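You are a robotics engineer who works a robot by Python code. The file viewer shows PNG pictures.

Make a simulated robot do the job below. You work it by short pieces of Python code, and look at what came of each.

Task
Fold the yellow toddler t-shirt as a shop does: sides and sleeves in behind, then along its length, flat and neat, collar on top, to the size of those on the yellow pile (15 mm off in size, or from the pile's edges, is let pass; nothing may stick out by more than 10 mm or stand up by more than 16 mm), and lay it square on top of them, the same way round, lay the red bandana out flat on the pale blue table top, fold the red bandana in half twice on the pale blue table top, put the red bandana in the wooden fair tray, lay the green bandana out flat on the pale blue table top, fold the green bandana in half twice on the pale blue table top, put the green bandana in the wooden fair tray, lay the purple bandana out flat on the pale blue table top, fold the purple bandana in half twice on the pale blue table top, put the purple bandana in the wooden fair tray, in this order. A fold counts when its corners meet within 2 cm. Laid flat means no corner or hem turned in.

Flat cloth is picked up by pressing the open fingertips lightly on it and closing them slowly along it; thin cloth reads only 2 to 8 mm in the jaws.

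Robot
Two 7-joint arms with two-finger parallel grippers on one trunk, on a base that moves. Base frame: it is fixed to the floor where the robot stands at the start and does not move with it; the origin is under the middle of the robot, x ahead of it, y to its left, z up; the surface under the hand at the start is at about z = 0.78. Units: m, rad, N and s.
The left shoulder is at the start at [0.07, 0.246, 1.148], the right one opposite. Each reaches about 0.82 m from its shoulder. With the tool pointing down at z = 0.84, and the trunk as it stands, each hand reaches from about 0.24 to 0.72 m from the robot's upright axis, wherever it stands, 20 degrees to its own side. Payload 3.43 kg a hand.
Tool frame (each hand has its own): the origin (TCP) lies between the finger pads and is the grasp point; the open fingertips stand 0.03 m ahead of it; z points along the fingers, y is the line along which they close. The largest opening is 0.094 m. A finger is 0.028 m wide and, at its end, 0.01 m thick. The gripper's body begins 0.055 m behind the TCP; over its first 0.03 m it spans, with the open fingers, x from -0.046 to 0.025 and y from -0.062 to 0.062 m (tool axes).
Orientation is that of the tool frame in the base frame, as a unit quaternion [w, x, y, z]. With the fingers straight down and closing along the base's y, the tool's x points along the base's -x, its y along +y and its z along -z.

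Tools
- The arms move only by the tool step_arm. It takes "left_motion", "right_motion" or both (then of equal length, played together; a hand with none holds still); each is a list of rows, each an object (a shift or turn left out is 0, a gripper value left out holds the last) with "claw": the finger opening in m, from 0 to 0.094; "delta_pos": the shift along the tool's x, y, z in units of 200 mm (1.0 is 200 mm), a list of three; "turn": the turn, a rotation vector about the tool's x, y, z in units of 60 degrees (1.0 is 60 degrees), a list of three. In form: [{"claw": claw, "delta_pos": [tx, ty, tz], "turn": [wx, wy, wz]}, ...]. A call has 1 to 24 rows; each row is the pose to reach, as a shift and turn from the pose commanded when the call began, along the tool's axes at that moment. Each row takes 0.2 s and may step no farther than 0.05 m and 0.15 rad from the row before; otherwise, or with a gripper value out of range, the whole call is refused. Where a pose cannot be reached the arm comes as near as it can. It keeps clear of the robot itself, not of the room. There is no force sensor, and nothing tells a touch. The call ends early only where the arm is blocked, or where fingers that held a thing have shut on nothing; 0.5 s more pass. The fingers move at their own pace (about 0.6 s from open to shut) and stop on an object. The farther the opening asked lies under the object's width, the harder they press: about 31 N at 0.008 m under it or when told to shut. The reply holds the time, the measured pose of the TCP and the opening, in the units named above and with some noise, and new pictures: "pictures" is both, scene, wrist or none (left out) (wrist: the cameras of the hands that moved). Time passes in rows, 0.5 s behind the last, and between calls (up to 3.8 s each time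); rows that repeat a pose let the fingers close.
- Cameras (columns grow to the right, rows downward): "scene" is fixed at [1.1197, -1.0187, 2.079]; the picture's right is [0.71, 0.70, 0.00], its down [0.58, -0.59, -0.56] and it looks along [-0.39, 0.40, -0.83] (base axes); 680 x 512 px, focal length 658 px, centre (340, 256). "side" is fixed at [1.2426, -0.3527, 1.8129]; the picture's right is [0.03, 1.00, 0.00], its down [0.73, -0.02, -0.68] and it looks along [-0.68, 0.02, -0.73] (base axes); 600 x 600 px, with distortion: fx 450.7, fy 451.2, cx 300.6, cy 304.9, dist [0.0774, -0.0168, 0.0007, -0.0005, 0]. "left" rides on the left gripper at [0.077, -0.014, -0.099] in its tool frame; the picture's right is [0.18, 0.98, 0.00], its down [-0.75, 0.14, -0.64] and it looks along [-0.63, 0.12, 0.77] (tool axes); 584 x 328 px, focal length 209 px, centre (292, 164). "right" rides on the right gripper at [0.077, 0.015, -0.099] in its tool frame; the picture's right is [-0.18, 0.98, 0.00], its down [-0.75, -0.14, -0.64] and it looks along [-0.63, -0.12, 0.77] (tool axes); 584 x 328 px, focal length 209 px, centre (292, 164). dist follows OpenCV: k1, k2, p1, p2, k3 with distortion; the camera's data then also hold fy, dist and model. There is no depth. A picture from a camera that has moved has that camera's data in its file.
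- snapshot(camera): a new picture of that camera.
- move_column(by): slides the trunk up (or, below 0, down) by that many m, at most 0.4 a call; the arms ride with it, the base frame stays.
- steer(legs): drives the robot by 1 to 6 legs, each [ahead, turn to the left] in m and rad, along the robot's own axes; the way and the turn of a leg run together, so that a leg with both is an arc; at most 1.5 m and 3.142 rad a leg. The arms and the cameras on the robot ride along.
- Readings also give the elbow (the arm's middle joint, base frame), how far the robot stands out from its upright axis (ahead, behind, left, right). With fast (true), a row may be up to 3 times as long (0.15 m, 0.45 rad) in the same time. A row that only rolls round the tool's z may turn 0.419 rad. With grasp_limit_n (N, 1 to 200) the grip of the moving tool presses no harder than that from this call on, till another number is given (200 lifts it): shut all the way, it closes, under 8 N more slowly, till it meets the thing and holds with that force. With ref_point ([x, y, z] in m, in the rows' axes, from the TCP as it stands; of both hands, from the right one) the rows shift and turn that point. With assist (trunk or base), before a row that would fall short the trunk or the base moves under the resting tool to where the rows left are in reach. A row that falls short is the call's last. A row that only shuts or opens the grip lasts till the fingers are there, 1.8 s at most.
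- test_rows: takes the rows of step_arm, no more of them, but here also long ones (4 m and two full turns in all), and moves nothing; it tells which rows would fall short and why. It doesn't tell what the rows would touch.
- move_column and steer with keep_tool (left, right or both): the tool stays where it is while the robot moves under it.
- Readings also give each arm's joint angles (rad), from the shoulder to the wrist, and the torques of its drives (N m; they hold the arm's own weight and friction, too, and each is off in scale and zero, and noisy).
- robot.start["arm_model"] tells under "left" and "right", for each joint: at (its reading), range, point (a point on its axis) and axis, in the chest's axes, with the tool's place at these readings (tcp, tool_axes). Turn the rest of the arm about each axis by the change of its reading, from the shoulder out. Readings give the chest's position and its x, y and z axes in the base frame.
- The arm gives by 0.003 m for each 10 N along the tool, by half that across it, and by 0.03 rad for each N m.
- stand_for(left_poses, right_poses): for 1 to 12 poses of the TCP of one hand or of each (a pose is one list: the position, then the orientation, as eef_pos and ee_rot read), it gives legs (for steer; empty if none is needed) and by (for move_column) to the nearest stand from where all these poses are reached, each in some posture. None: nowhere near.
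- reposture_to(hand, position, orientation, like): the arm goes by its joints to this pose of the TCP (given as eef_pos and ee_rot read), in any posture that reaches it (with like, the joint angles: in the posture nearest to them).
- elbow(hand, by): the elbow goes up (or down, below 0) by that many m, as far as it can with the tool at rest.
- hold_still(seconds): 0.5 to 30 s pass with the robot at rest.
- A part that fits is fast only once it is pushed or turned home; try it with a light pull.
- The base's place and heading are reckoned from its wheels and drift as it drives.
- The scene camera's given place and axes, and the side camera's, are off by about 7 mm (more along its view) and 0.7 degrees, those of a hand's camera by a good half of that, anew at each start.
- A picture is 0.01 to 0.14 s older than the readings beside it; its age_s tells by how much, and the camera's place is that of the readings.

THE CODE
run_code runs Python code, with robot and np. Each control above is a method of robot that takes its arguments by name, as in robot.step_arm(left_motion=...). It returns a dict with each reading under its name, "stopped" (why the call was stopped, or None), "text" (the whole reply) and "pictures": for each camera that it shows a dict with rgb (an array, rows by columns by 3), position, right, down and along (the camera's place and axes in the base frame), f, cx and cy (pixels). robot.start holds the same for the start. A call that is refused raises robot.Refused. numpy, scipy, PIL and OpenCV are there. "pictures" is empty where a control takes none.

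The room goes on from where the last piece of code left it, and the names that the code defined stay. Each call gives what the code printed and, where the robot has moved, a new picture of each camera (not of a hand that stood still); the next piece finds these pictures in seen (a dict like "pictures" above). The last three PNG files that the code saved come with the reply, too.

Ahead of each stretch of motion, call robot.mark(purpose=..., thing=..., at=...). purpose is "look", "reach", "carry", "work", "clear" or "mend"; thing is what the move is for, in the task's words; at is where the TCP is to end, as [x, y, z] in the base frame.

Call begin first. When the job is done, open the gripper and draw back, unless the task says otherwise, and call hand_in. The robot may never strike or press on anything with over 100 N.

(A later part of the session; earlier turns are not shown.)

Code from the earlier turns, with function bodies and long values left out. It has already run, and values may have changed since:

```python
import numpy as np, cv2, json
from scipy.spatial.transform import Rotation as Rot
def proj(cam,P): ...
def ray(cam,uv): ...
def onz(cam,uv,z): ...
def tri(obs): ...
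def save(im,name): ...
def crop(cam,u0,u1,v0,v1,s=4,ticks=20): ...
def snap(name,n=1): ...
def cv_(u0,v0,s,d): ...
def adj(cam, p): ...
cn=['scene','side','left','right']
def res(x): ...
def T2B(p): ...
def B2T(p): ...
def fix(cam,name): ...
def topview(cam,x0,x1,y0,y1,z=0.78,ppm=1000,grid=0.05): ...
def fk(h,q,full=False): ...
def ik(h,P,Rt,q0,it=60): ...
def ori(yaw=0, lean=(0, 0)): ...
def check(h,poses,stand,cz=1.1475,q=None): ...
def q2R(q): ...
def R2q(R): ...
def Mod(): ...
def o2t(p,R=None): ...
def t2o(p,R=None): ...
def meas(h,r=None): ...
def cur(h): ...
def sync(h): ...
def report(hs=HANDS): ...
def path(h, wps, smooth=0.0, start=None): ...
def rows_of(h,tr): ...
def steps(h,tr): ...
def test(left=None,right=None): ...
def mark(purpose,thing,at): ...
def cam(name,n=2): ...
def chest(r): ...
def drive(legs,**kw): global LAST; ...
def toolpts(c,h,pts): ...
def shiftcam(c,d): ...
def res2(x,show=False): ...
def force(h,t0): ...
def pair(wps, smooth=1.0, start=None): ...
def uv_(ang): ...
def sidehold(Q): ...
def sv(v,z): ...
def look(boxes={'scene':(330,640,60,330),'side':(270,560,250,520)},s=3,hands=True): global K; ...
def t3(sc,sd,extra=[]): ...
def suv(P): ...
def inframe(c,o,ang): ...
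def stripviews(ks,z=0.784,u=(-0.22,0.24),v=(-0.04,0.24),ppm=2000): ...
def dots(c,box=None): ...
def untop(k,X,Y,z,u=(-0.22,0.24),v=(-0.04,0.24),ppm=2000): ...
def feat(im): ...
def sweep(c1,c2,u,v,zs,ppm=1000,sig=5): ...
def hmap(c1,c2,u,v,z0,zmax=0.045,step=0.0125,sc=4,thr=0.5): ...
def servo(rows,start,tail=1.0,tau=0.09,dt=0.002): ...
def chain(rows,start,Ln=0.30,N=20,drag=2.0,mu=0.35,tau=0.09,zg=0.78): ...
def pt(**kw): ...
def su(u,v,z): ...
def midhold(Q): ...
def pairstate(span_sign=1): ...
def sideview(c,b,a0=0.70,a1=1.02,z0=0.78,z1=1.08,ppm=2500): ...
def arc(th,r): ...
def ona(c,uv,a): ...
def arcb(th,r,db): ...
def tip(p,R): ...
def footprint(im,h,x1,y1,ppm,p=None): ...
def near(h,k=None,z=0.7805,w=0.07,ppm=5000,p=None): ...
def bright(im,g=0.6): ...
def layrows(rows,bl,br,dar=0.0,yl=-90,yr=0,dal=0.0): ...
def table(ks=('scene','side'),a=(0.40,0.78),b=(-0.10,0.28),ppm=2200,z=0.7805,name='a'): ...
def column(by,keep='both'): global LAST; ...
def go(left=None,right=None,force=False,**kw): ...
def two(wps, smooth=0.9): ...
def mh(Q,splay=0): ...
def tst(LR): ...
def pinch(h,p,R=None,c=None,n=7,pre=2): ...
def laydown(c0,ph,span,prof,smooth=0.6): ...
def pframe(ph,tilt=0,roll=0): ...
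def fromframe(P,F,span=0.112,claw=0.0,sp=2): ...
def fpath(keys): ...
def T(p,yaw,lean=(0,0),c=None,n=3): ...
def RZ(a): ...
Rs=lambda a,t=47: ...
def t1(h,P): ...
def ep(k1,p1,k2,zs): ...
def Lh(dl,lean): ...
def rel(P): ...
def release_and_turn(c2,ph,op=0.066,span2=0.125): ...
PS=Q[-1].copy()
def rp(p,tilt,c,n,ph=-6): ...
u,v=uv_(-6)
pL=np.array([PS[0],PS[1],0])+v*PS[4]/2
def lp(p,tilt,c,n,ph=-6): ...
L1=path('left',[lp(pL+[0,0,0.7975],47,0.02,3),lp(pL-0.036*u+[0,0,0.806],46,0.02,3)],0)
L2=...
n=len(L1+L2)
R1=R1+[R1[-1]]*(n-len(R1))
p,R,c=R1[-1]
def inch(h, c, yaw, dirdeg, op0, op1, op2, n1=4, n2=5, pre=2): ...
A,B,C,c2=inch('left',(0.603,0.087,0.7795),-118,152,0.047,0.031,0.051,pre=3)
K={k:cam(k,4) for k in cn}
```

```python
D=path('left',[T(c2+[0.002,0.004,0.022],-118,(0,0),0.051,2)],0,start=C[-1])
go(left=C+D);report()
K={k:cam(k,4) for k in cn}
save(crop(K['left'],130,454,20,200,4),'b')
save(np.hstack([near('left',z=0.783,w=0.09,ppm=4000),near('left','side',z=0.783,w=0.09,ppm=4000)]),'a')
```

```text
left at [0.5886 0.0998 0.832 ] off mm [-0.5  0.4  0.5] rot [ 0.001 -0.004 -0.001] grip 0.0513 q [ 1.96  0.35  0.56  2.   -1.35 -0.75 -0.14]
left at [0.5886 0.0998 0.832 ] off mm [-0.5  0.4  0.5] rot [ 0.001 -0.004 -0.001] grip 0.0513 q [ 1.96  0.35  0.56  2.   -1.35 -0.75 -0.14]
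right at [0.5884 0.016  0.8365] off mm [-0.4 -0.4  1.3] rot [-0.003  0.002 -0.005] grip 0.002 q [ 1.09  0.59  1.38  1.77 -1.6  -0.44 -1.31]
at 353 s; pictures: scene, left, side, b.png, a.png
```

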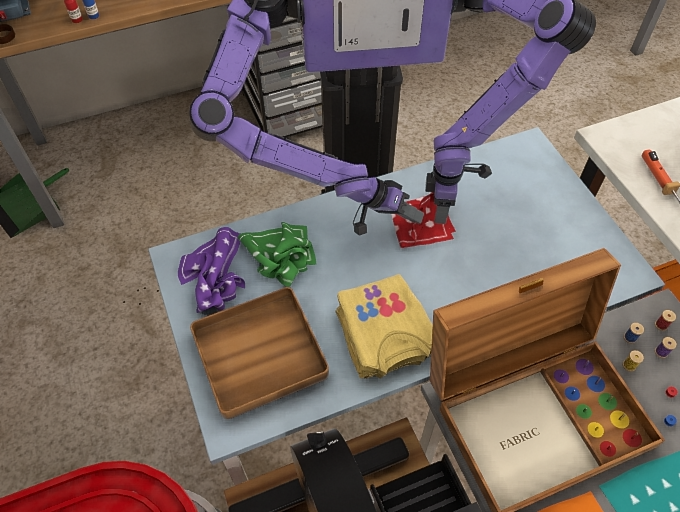

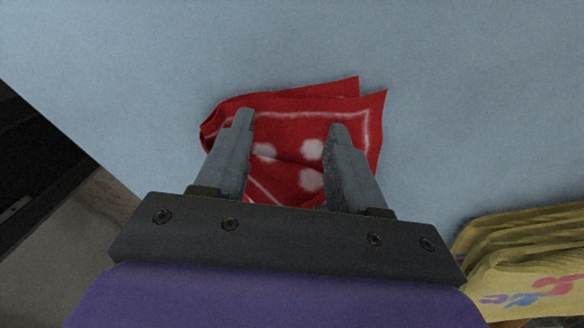

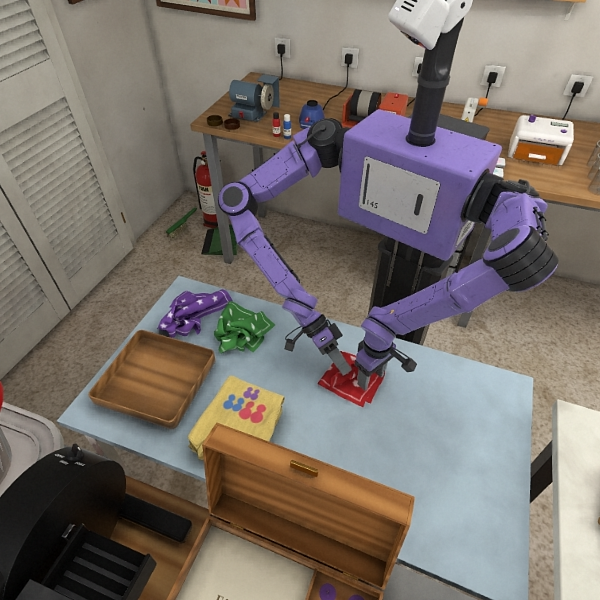

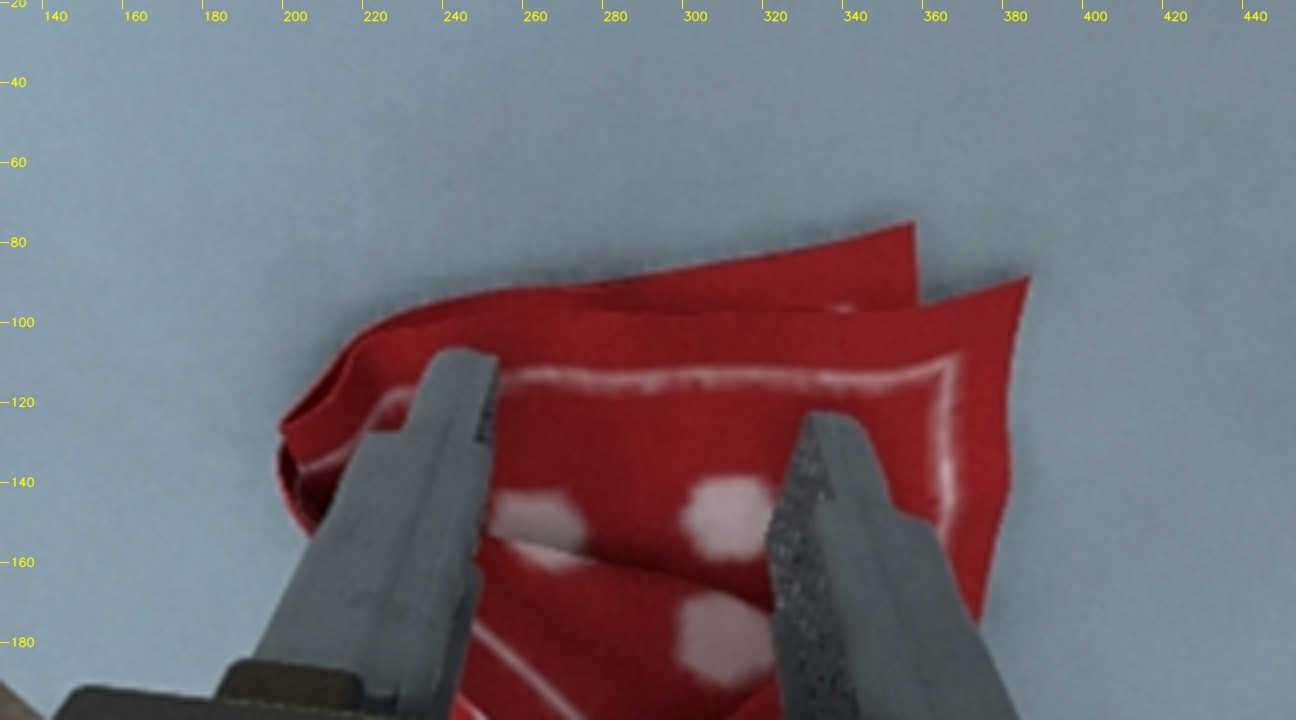

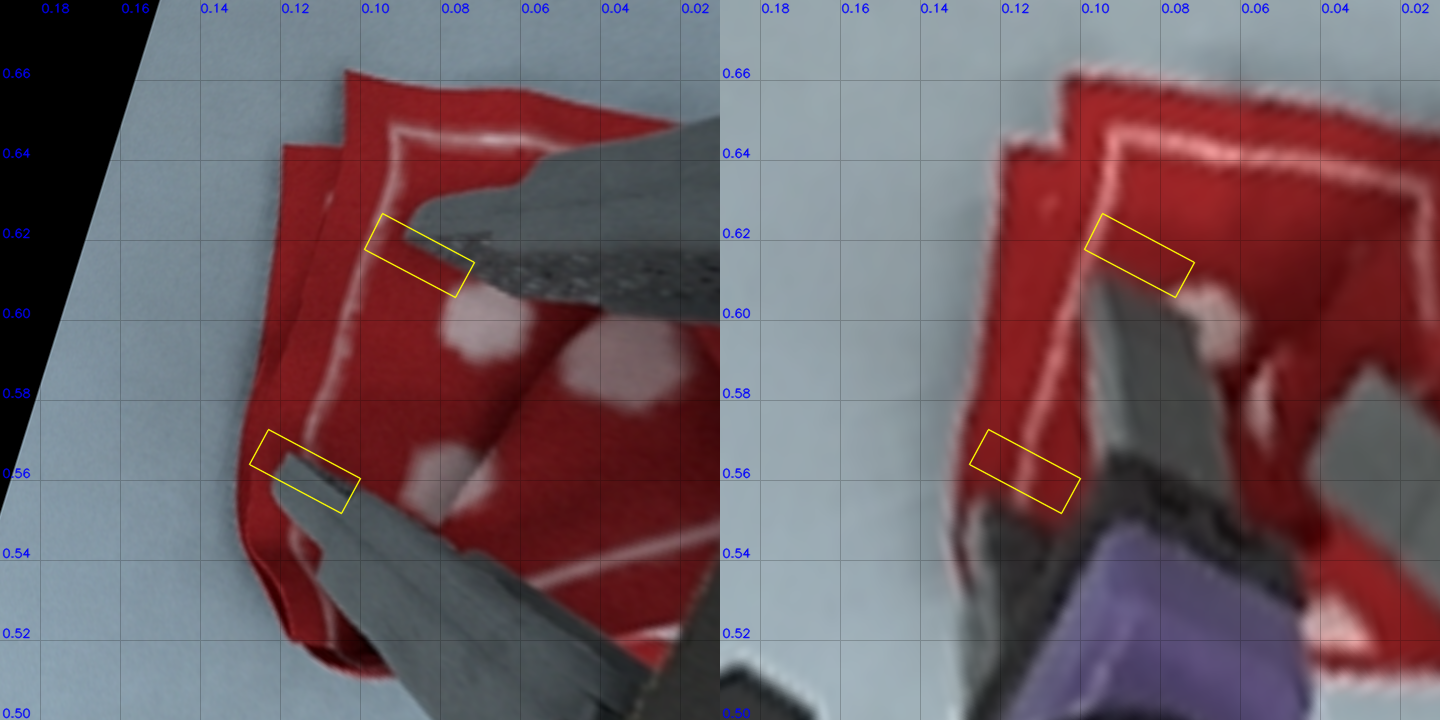

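```python
K={k:cam(k,8) for k in cn}
u0,v0=proj(K['side'],[0.56,0.07,0.79]).astype(int);u1,v1=proj(K['scene'],[0.56,0.07,0.79]).astype(int)
save(np.hstack([bright(crop(K['side'],u0-45,u0+45,v0-45,v0+45,9)),bright(crop(K['scene'],u1-45,u1+45,v1-45,v1+45,9))]),'a')
save(bright(crop(K['left'],185,305,75,165,12),0.5),'b')
save(bright(crop(K['right'],220,500,0,200,5),0.5),'c')
print(K['left']['position'],K['right']['position'])
```

```text
[0.61268808 0.17387741 0.93034027] [ 0.59967529 -0.1097903   0.85668014]
at 353 s; pictures: a.png, b.png, c.png
```

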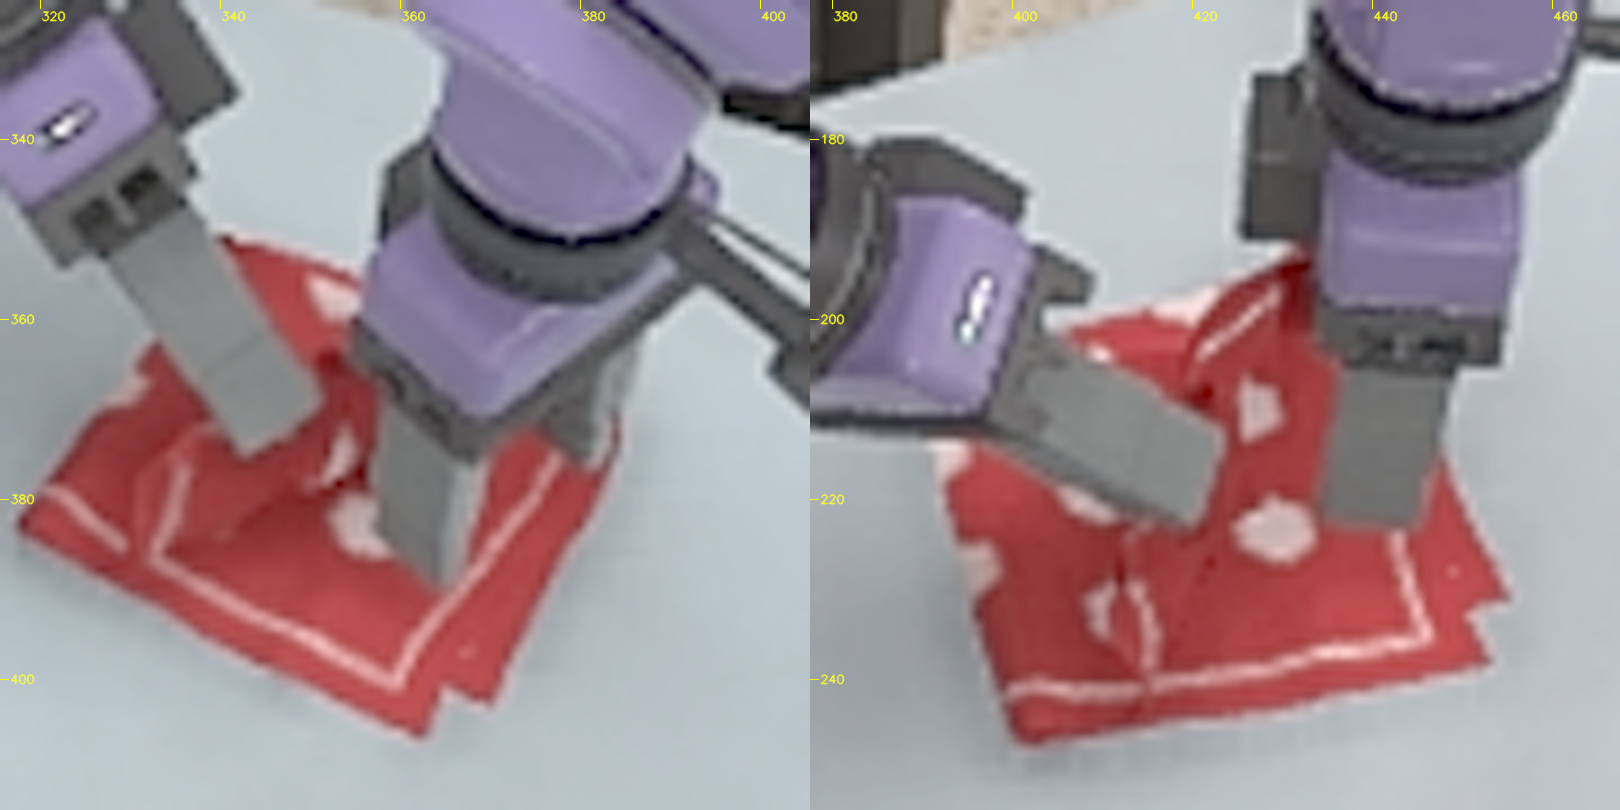

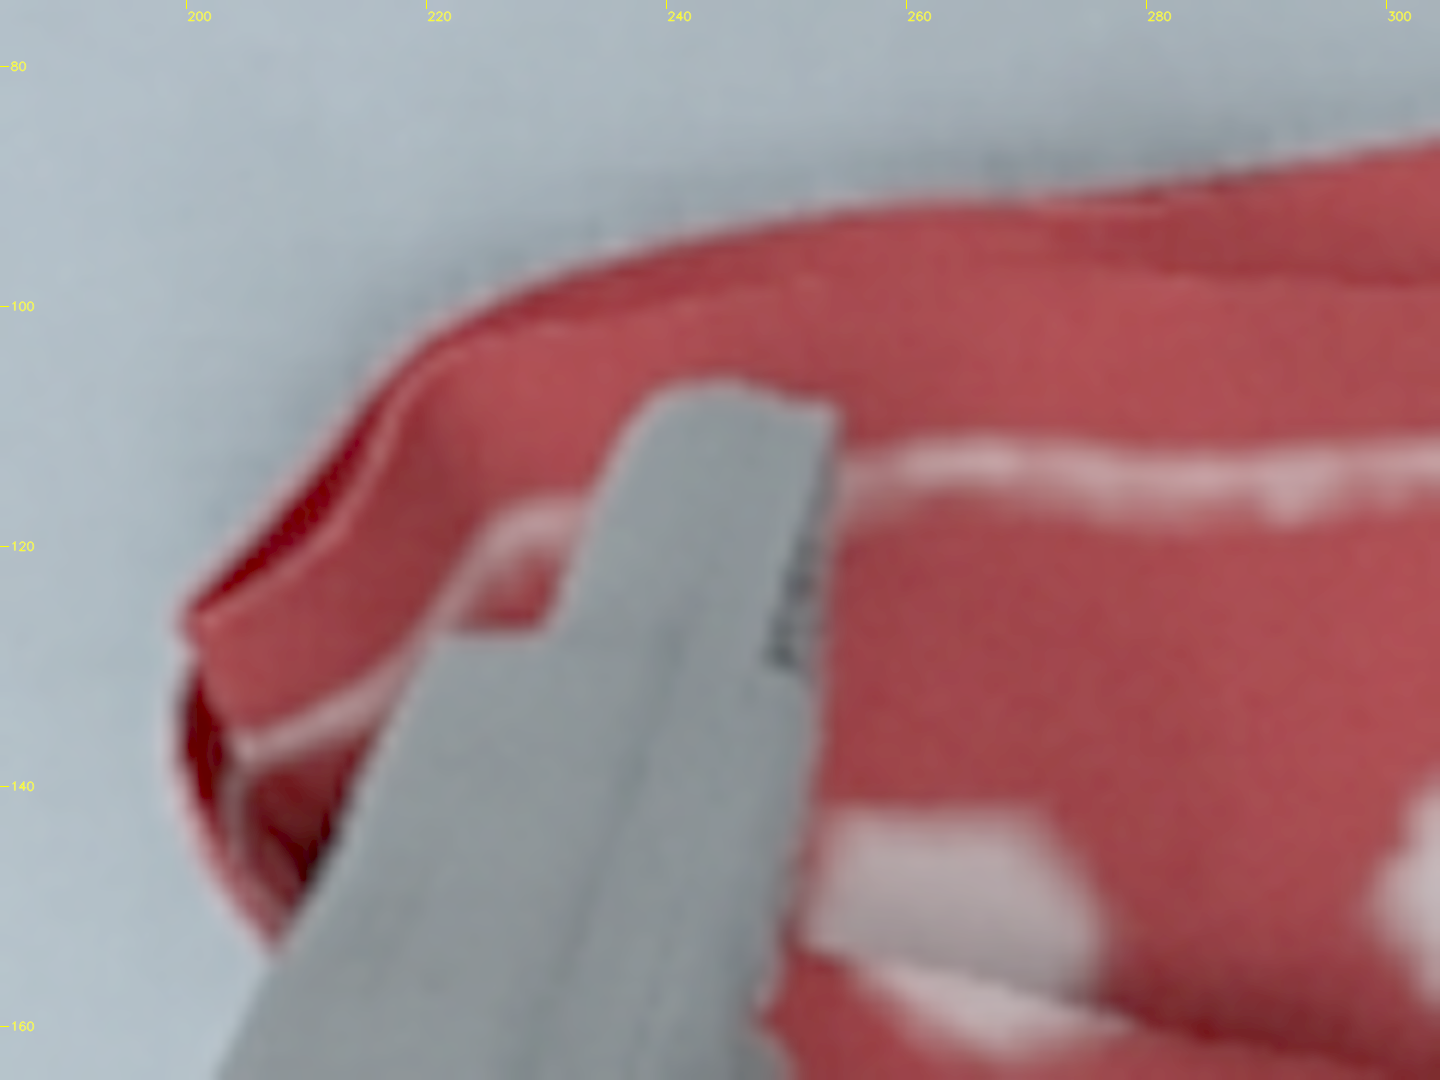

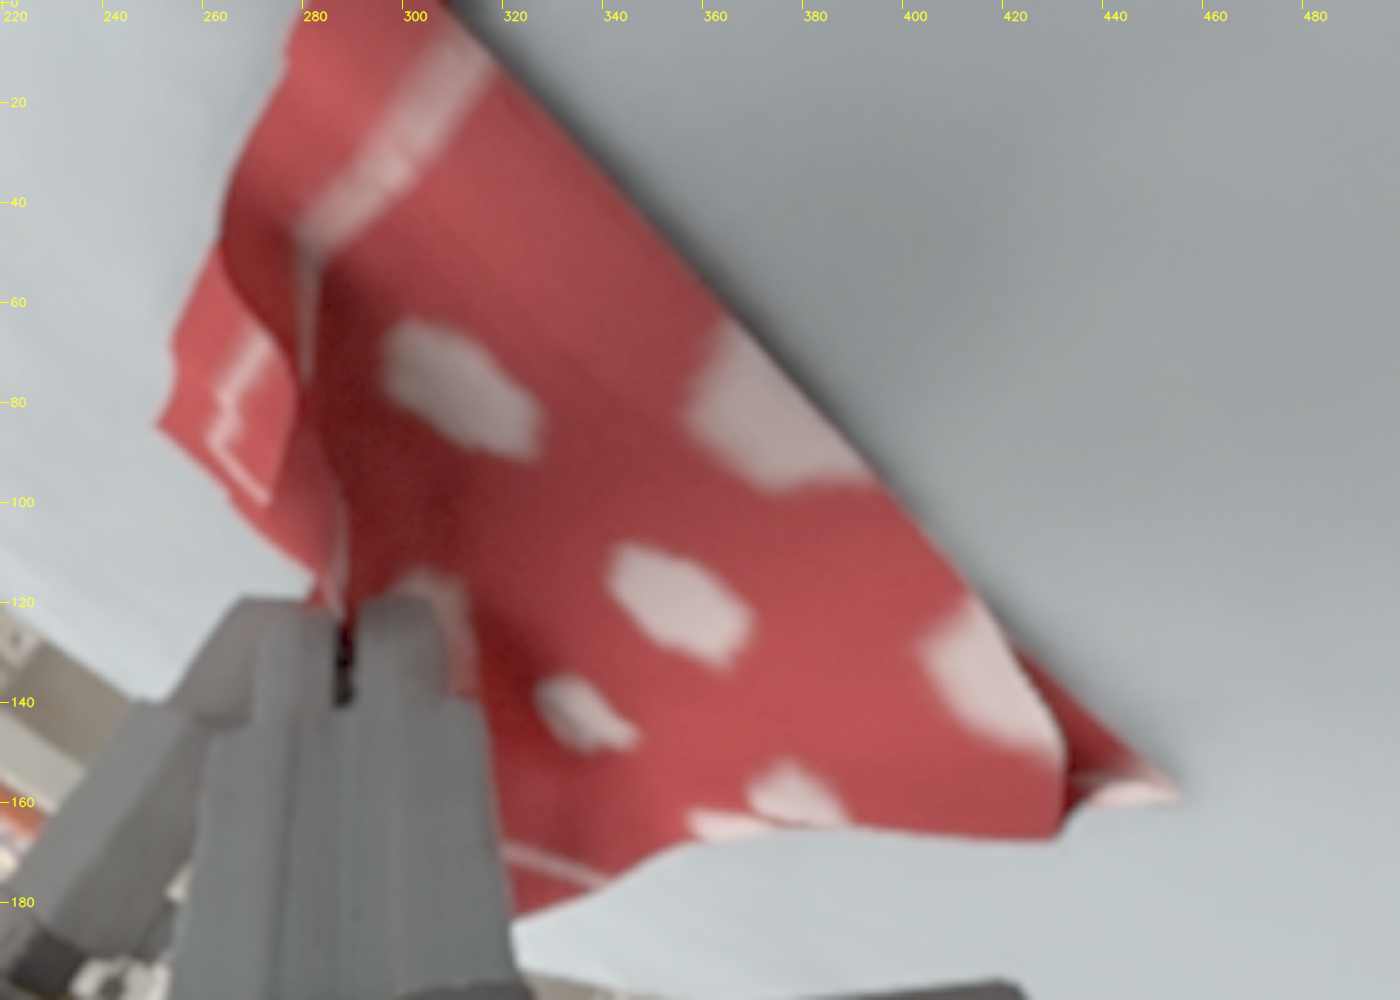

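```python
Rl=ori(-89,(-6,0));y=Rl[:,1]*np.sign(Rl[0,1]);F=np.array([0.618,0.128,0.7788])
w=lambda op,dz,n:(tip(F-y*(op/2+0.005)+[0,0,dz],Rl),Rl,op,n)
A=path('left',[w(0.045,0.014,4),w(0.045,0,3),w(0.045,0,1)],0)
B=path('left',[w(0.094,0,8),w(0.094,0,1)],0,start=A[-1]);B=[(p,R,c) for (p,R,_),c in zip(B,[0.045]+[q[2] for q in B[:-1]])]
Rr=path('right',[(None,None,None,4),T((0.588,0.05,0.813),125,(18,47),0.0,5)],0);Rr+= [Rr[-1]]*(len(A+B)-len(Rr))
print(tst((A+B,Rr)))
mark('mend','red bandana',B[-1][0]);go(A,Rr[:len(A)]);report()
K={k:cam(k,4) for k in cn}
save(bright(crop(K['left'],150,434,40,200,5)),'b')
save(np.hstack([near('left',z=0.783,w=0.09,ppm=4000),near('left','side',z=0.783,w=0.09,ppm=4000)]),'a')
```

```text
every row is in reach
left at [0.5944 0.1281 0.8146] off mm [0.6 0.6 3.1] rot [-0.001 -0.004  0.001] grip 0.0452 q [ 1.92  0.41  0.51  1.94 -1.18 -0.72  0.09]
right at [0.5808 0.026  0.8339] off mm [-0.8  0.   1.1] rot [-0.003  0.003 -0.003] grip 0.002 q [ 1.08  0.58  1.37  1.78 -1.69 -0.44 -1.23]
left at [0.5944 0.1281 0.8146] off mm [0.6 0.6 3.1] rot [-0.001 -0.004  0.001] grip 0.0452 q [ 1.92  0.41  0.51  1.94 -1.18 -0.72  0.09]
right at [0.5808 0.026  0.8339] off mm [-0.8  0.   1.1] rot [-0.003  0.003 -0.003] grip 0.002 q [ 1.08  0.58  1.37  1.78 -1.69 -0.44 -1.23]
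at 355 s; pictures: scene, right, left, side, b.png, a.png
```

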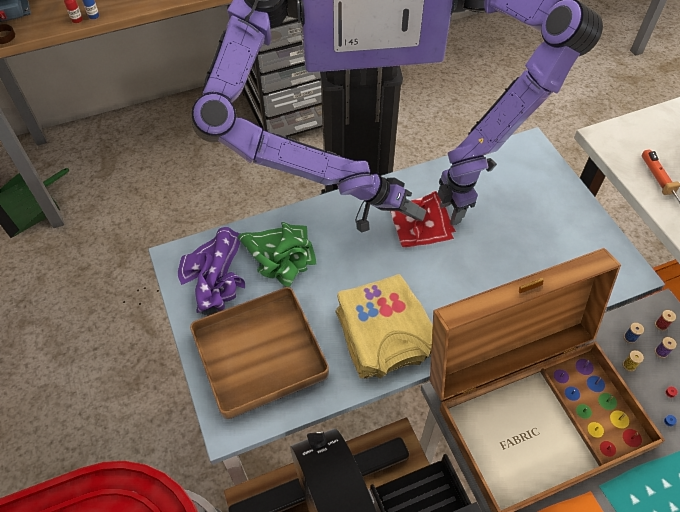

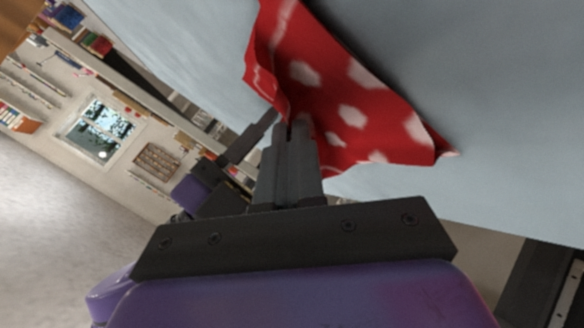

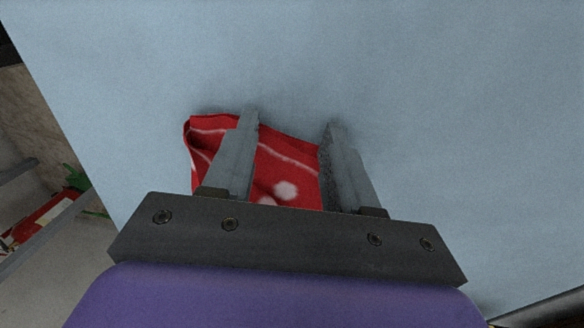

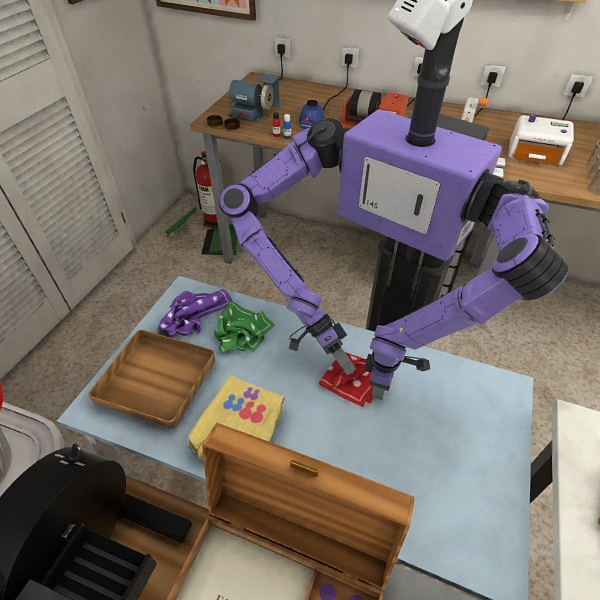

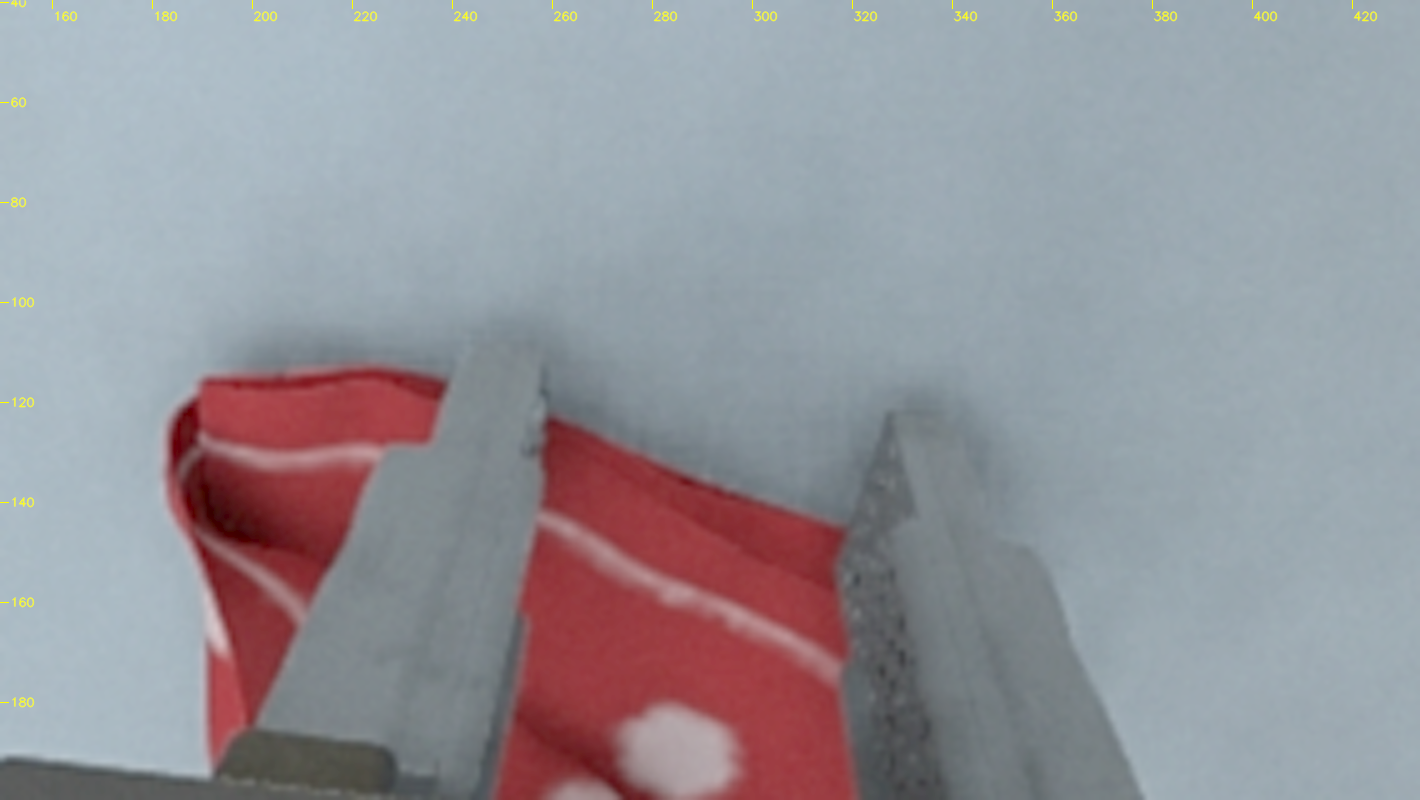

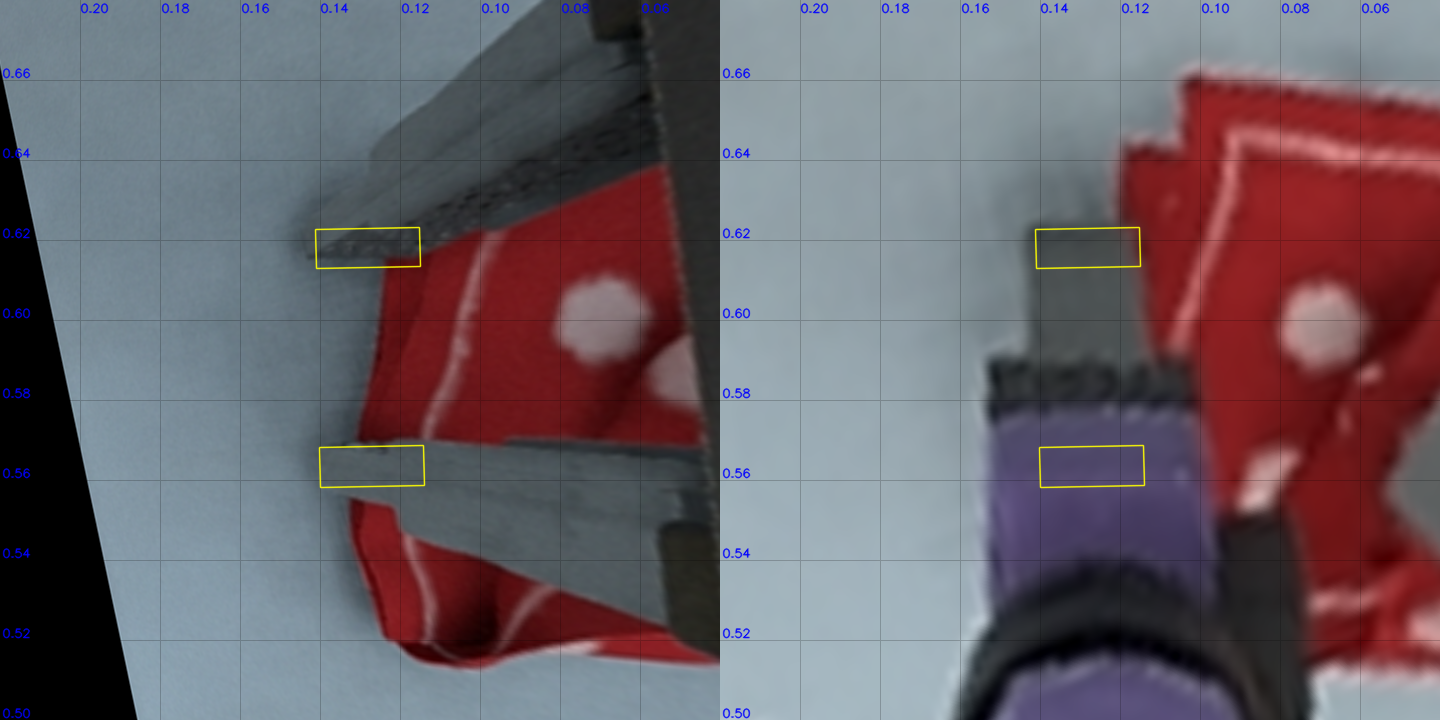

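```python
def w2(op,dz,n,t,F=F,yaw=-89):
    R=ori(yaw,(-t,0));y=R[:,1]*np.sign(R[0,1]);return (tip(F-y*(op/2+0.005)+[0,0,dz],R),R,op,n)
A=path('left',[w2(0.045,0,3,1.3)],0)
B=path('left',[w2(0.063,0,5,1.1),w2(0.063,0,1,1.1)],0,start=A[-1]);B=[(p,R,c) for (p,R,_),c in zip(B,[0.045]+[q[2] for q in B[:-1]])]
go(left=A+B);report()
K={k:cam(k,4) for k in cn}
save(bright(crop(K['left'],150,434,40,200,5)),'b')
save(np.hstack([near('left',z=0.783,w=0.09,ppm=4000),near('left','side',z=0.783,w=0.09,ppm=4000)]),'a')
```

```text
left at [0.5838 0.1273 0.8121] off mm [ 1.7 -0.1  2.6] rot [-0.003 -0.005  0.003] grip 0.0629 q [ 1.97  0.32  0.44  2.02 -1.4  -0.61  0.34]
left at [0.5838 0.1273 0.8121] off mm [ 1.7 -0.1  2.6] rot [-0.003 -0.005  0.003] grip 0.0629 q [ 1.97  0.32  0.44  2.02 -1.4  -0.61  0.34]
right at [0.5813 0.026  0.834 ] off mm [-0.2  0.   1.2] rot [-0.003  0.002 -0.005] grip 0.002 q [ 1.09  0.58  1.37  1.78 -1.69 -0.44 -1.23]
at 357 s; pictures: scene, left, side, b.png, a.png
```

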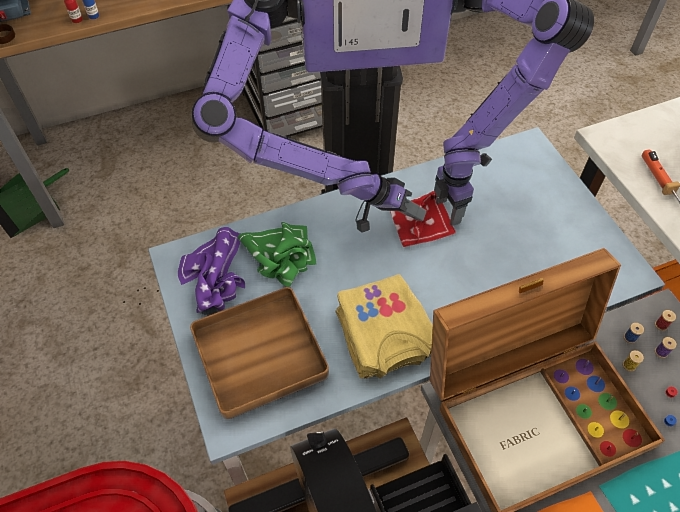

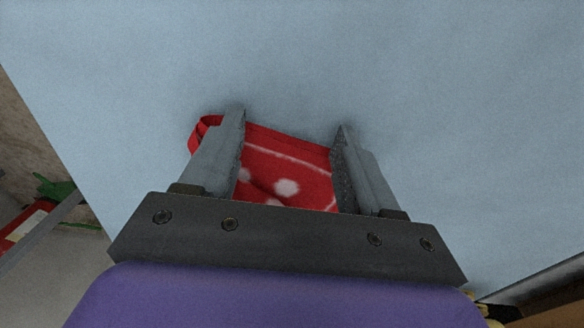

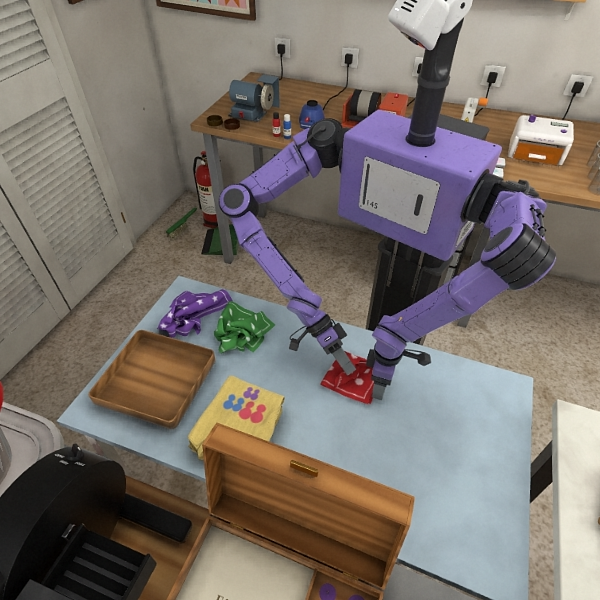

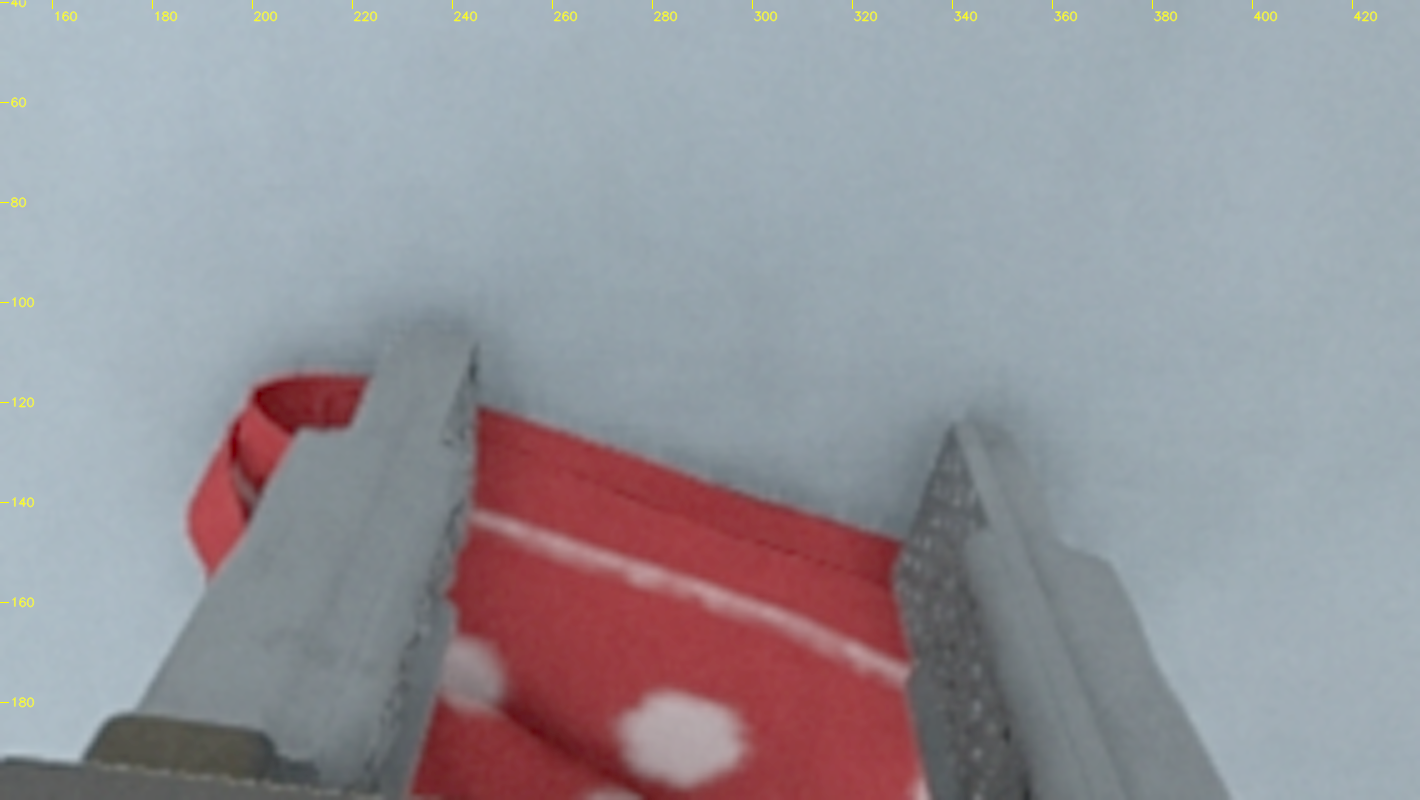

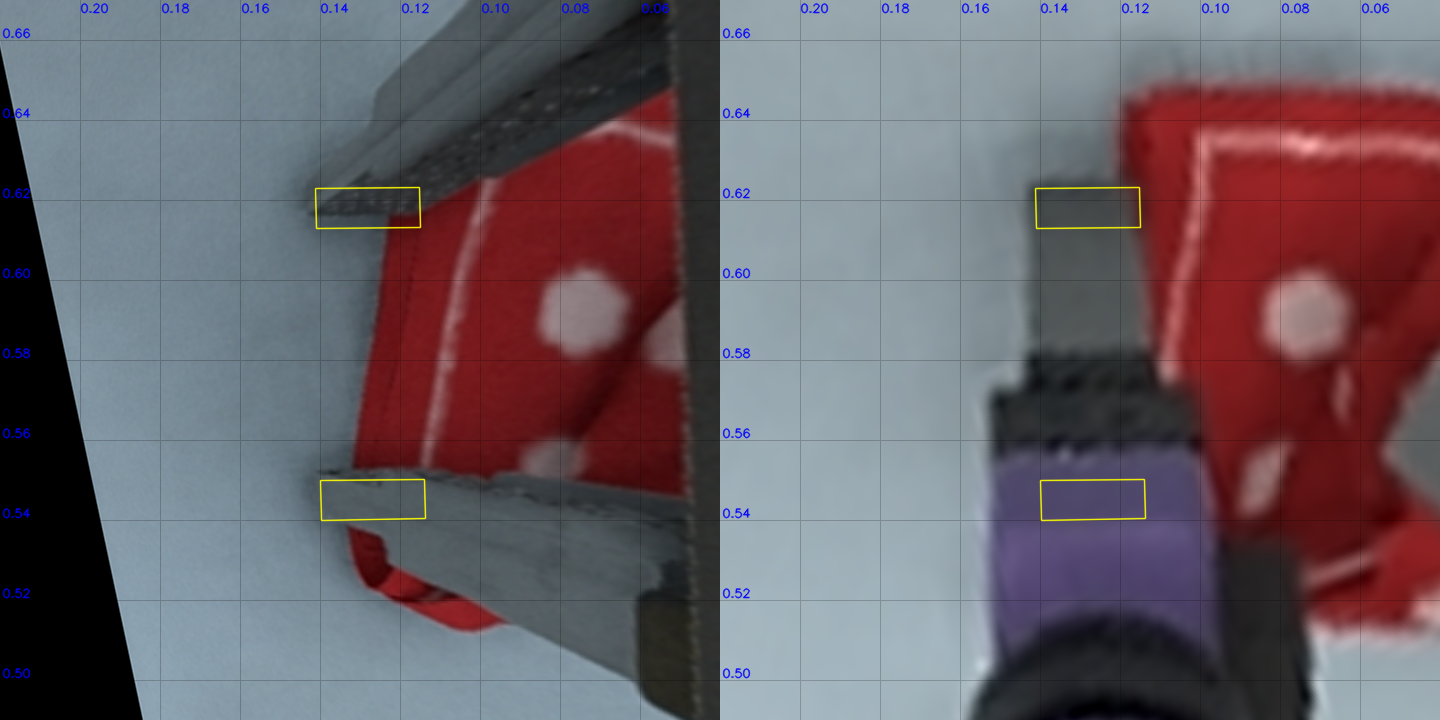

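```python
L=path('left',[(cur('left')[0]+[0.003,0,0.022],None,0.063,3),T((0.59,0.19,0.83),-90,(0,-8),0.05,4),T((0.59,0.235,0.835),-90,(0,-22),0.04,4)],0.7)
Rr=path('right',[(None,None,None,4),T((0.596,0.062,0.812),126,(12,28),0.0,4),T((0.609,0.086,0.792),127,(0,0),0.0,6)],0.6)
L+=[L[-1]]*(len(Rr)-len(L))
mark('mend','red bandana',Rr[-1][0]);go(L,Rr);report()
K={k:cam(k,4) for k in cn}
save(np.vstack([bright(crop(K['left'],150,434,40,200,5)),bright(crop(K['right'],150,434,20,200,5))]),'b')
table(('scene','side','left'),a=(0.48,0.70),b=(-0.04,0.16),ppm=2800,z=0.784)
```

```text
left at [0.5902 0.2462 0.8636] off mm [ 0.2 -0.   0.8] rot [ 0.004 -0.002 -0.001] grip 0.04 q [ 2.45  1.13 -0.02  2.24 -1.32 -0.51 -0.52]
right at [0.6087 0.0851 0.8227] off mm [-0.3 -0.9  0.7] rot [ 0.001 -0.002 -0.005] grip 0.002 q [ 1.34 -0.13  1.24  1.24 -1.29 -1.44 -0.64]
left at [0.5902 0.2462 0.8636] off mm [ 0.2 -0.   0.8] rot [ 0.004 -0.002 -0.001] grip 0.04 q [ 2.45  1.13 -0.02  2.24 -1.32 -0.51 -0.52]
right at [0.6087 0.0851 0.8227] off mm [-0.3 -0.9  0.7] rot [ 0.001 -0.002 -0.005] grip 0.002 q [ 1.34 -0.13  1.24  1.24 -1.29 -1.44 -0.64]
at 361 s; pictures: scene, right, left, side, b.png, a.png
```

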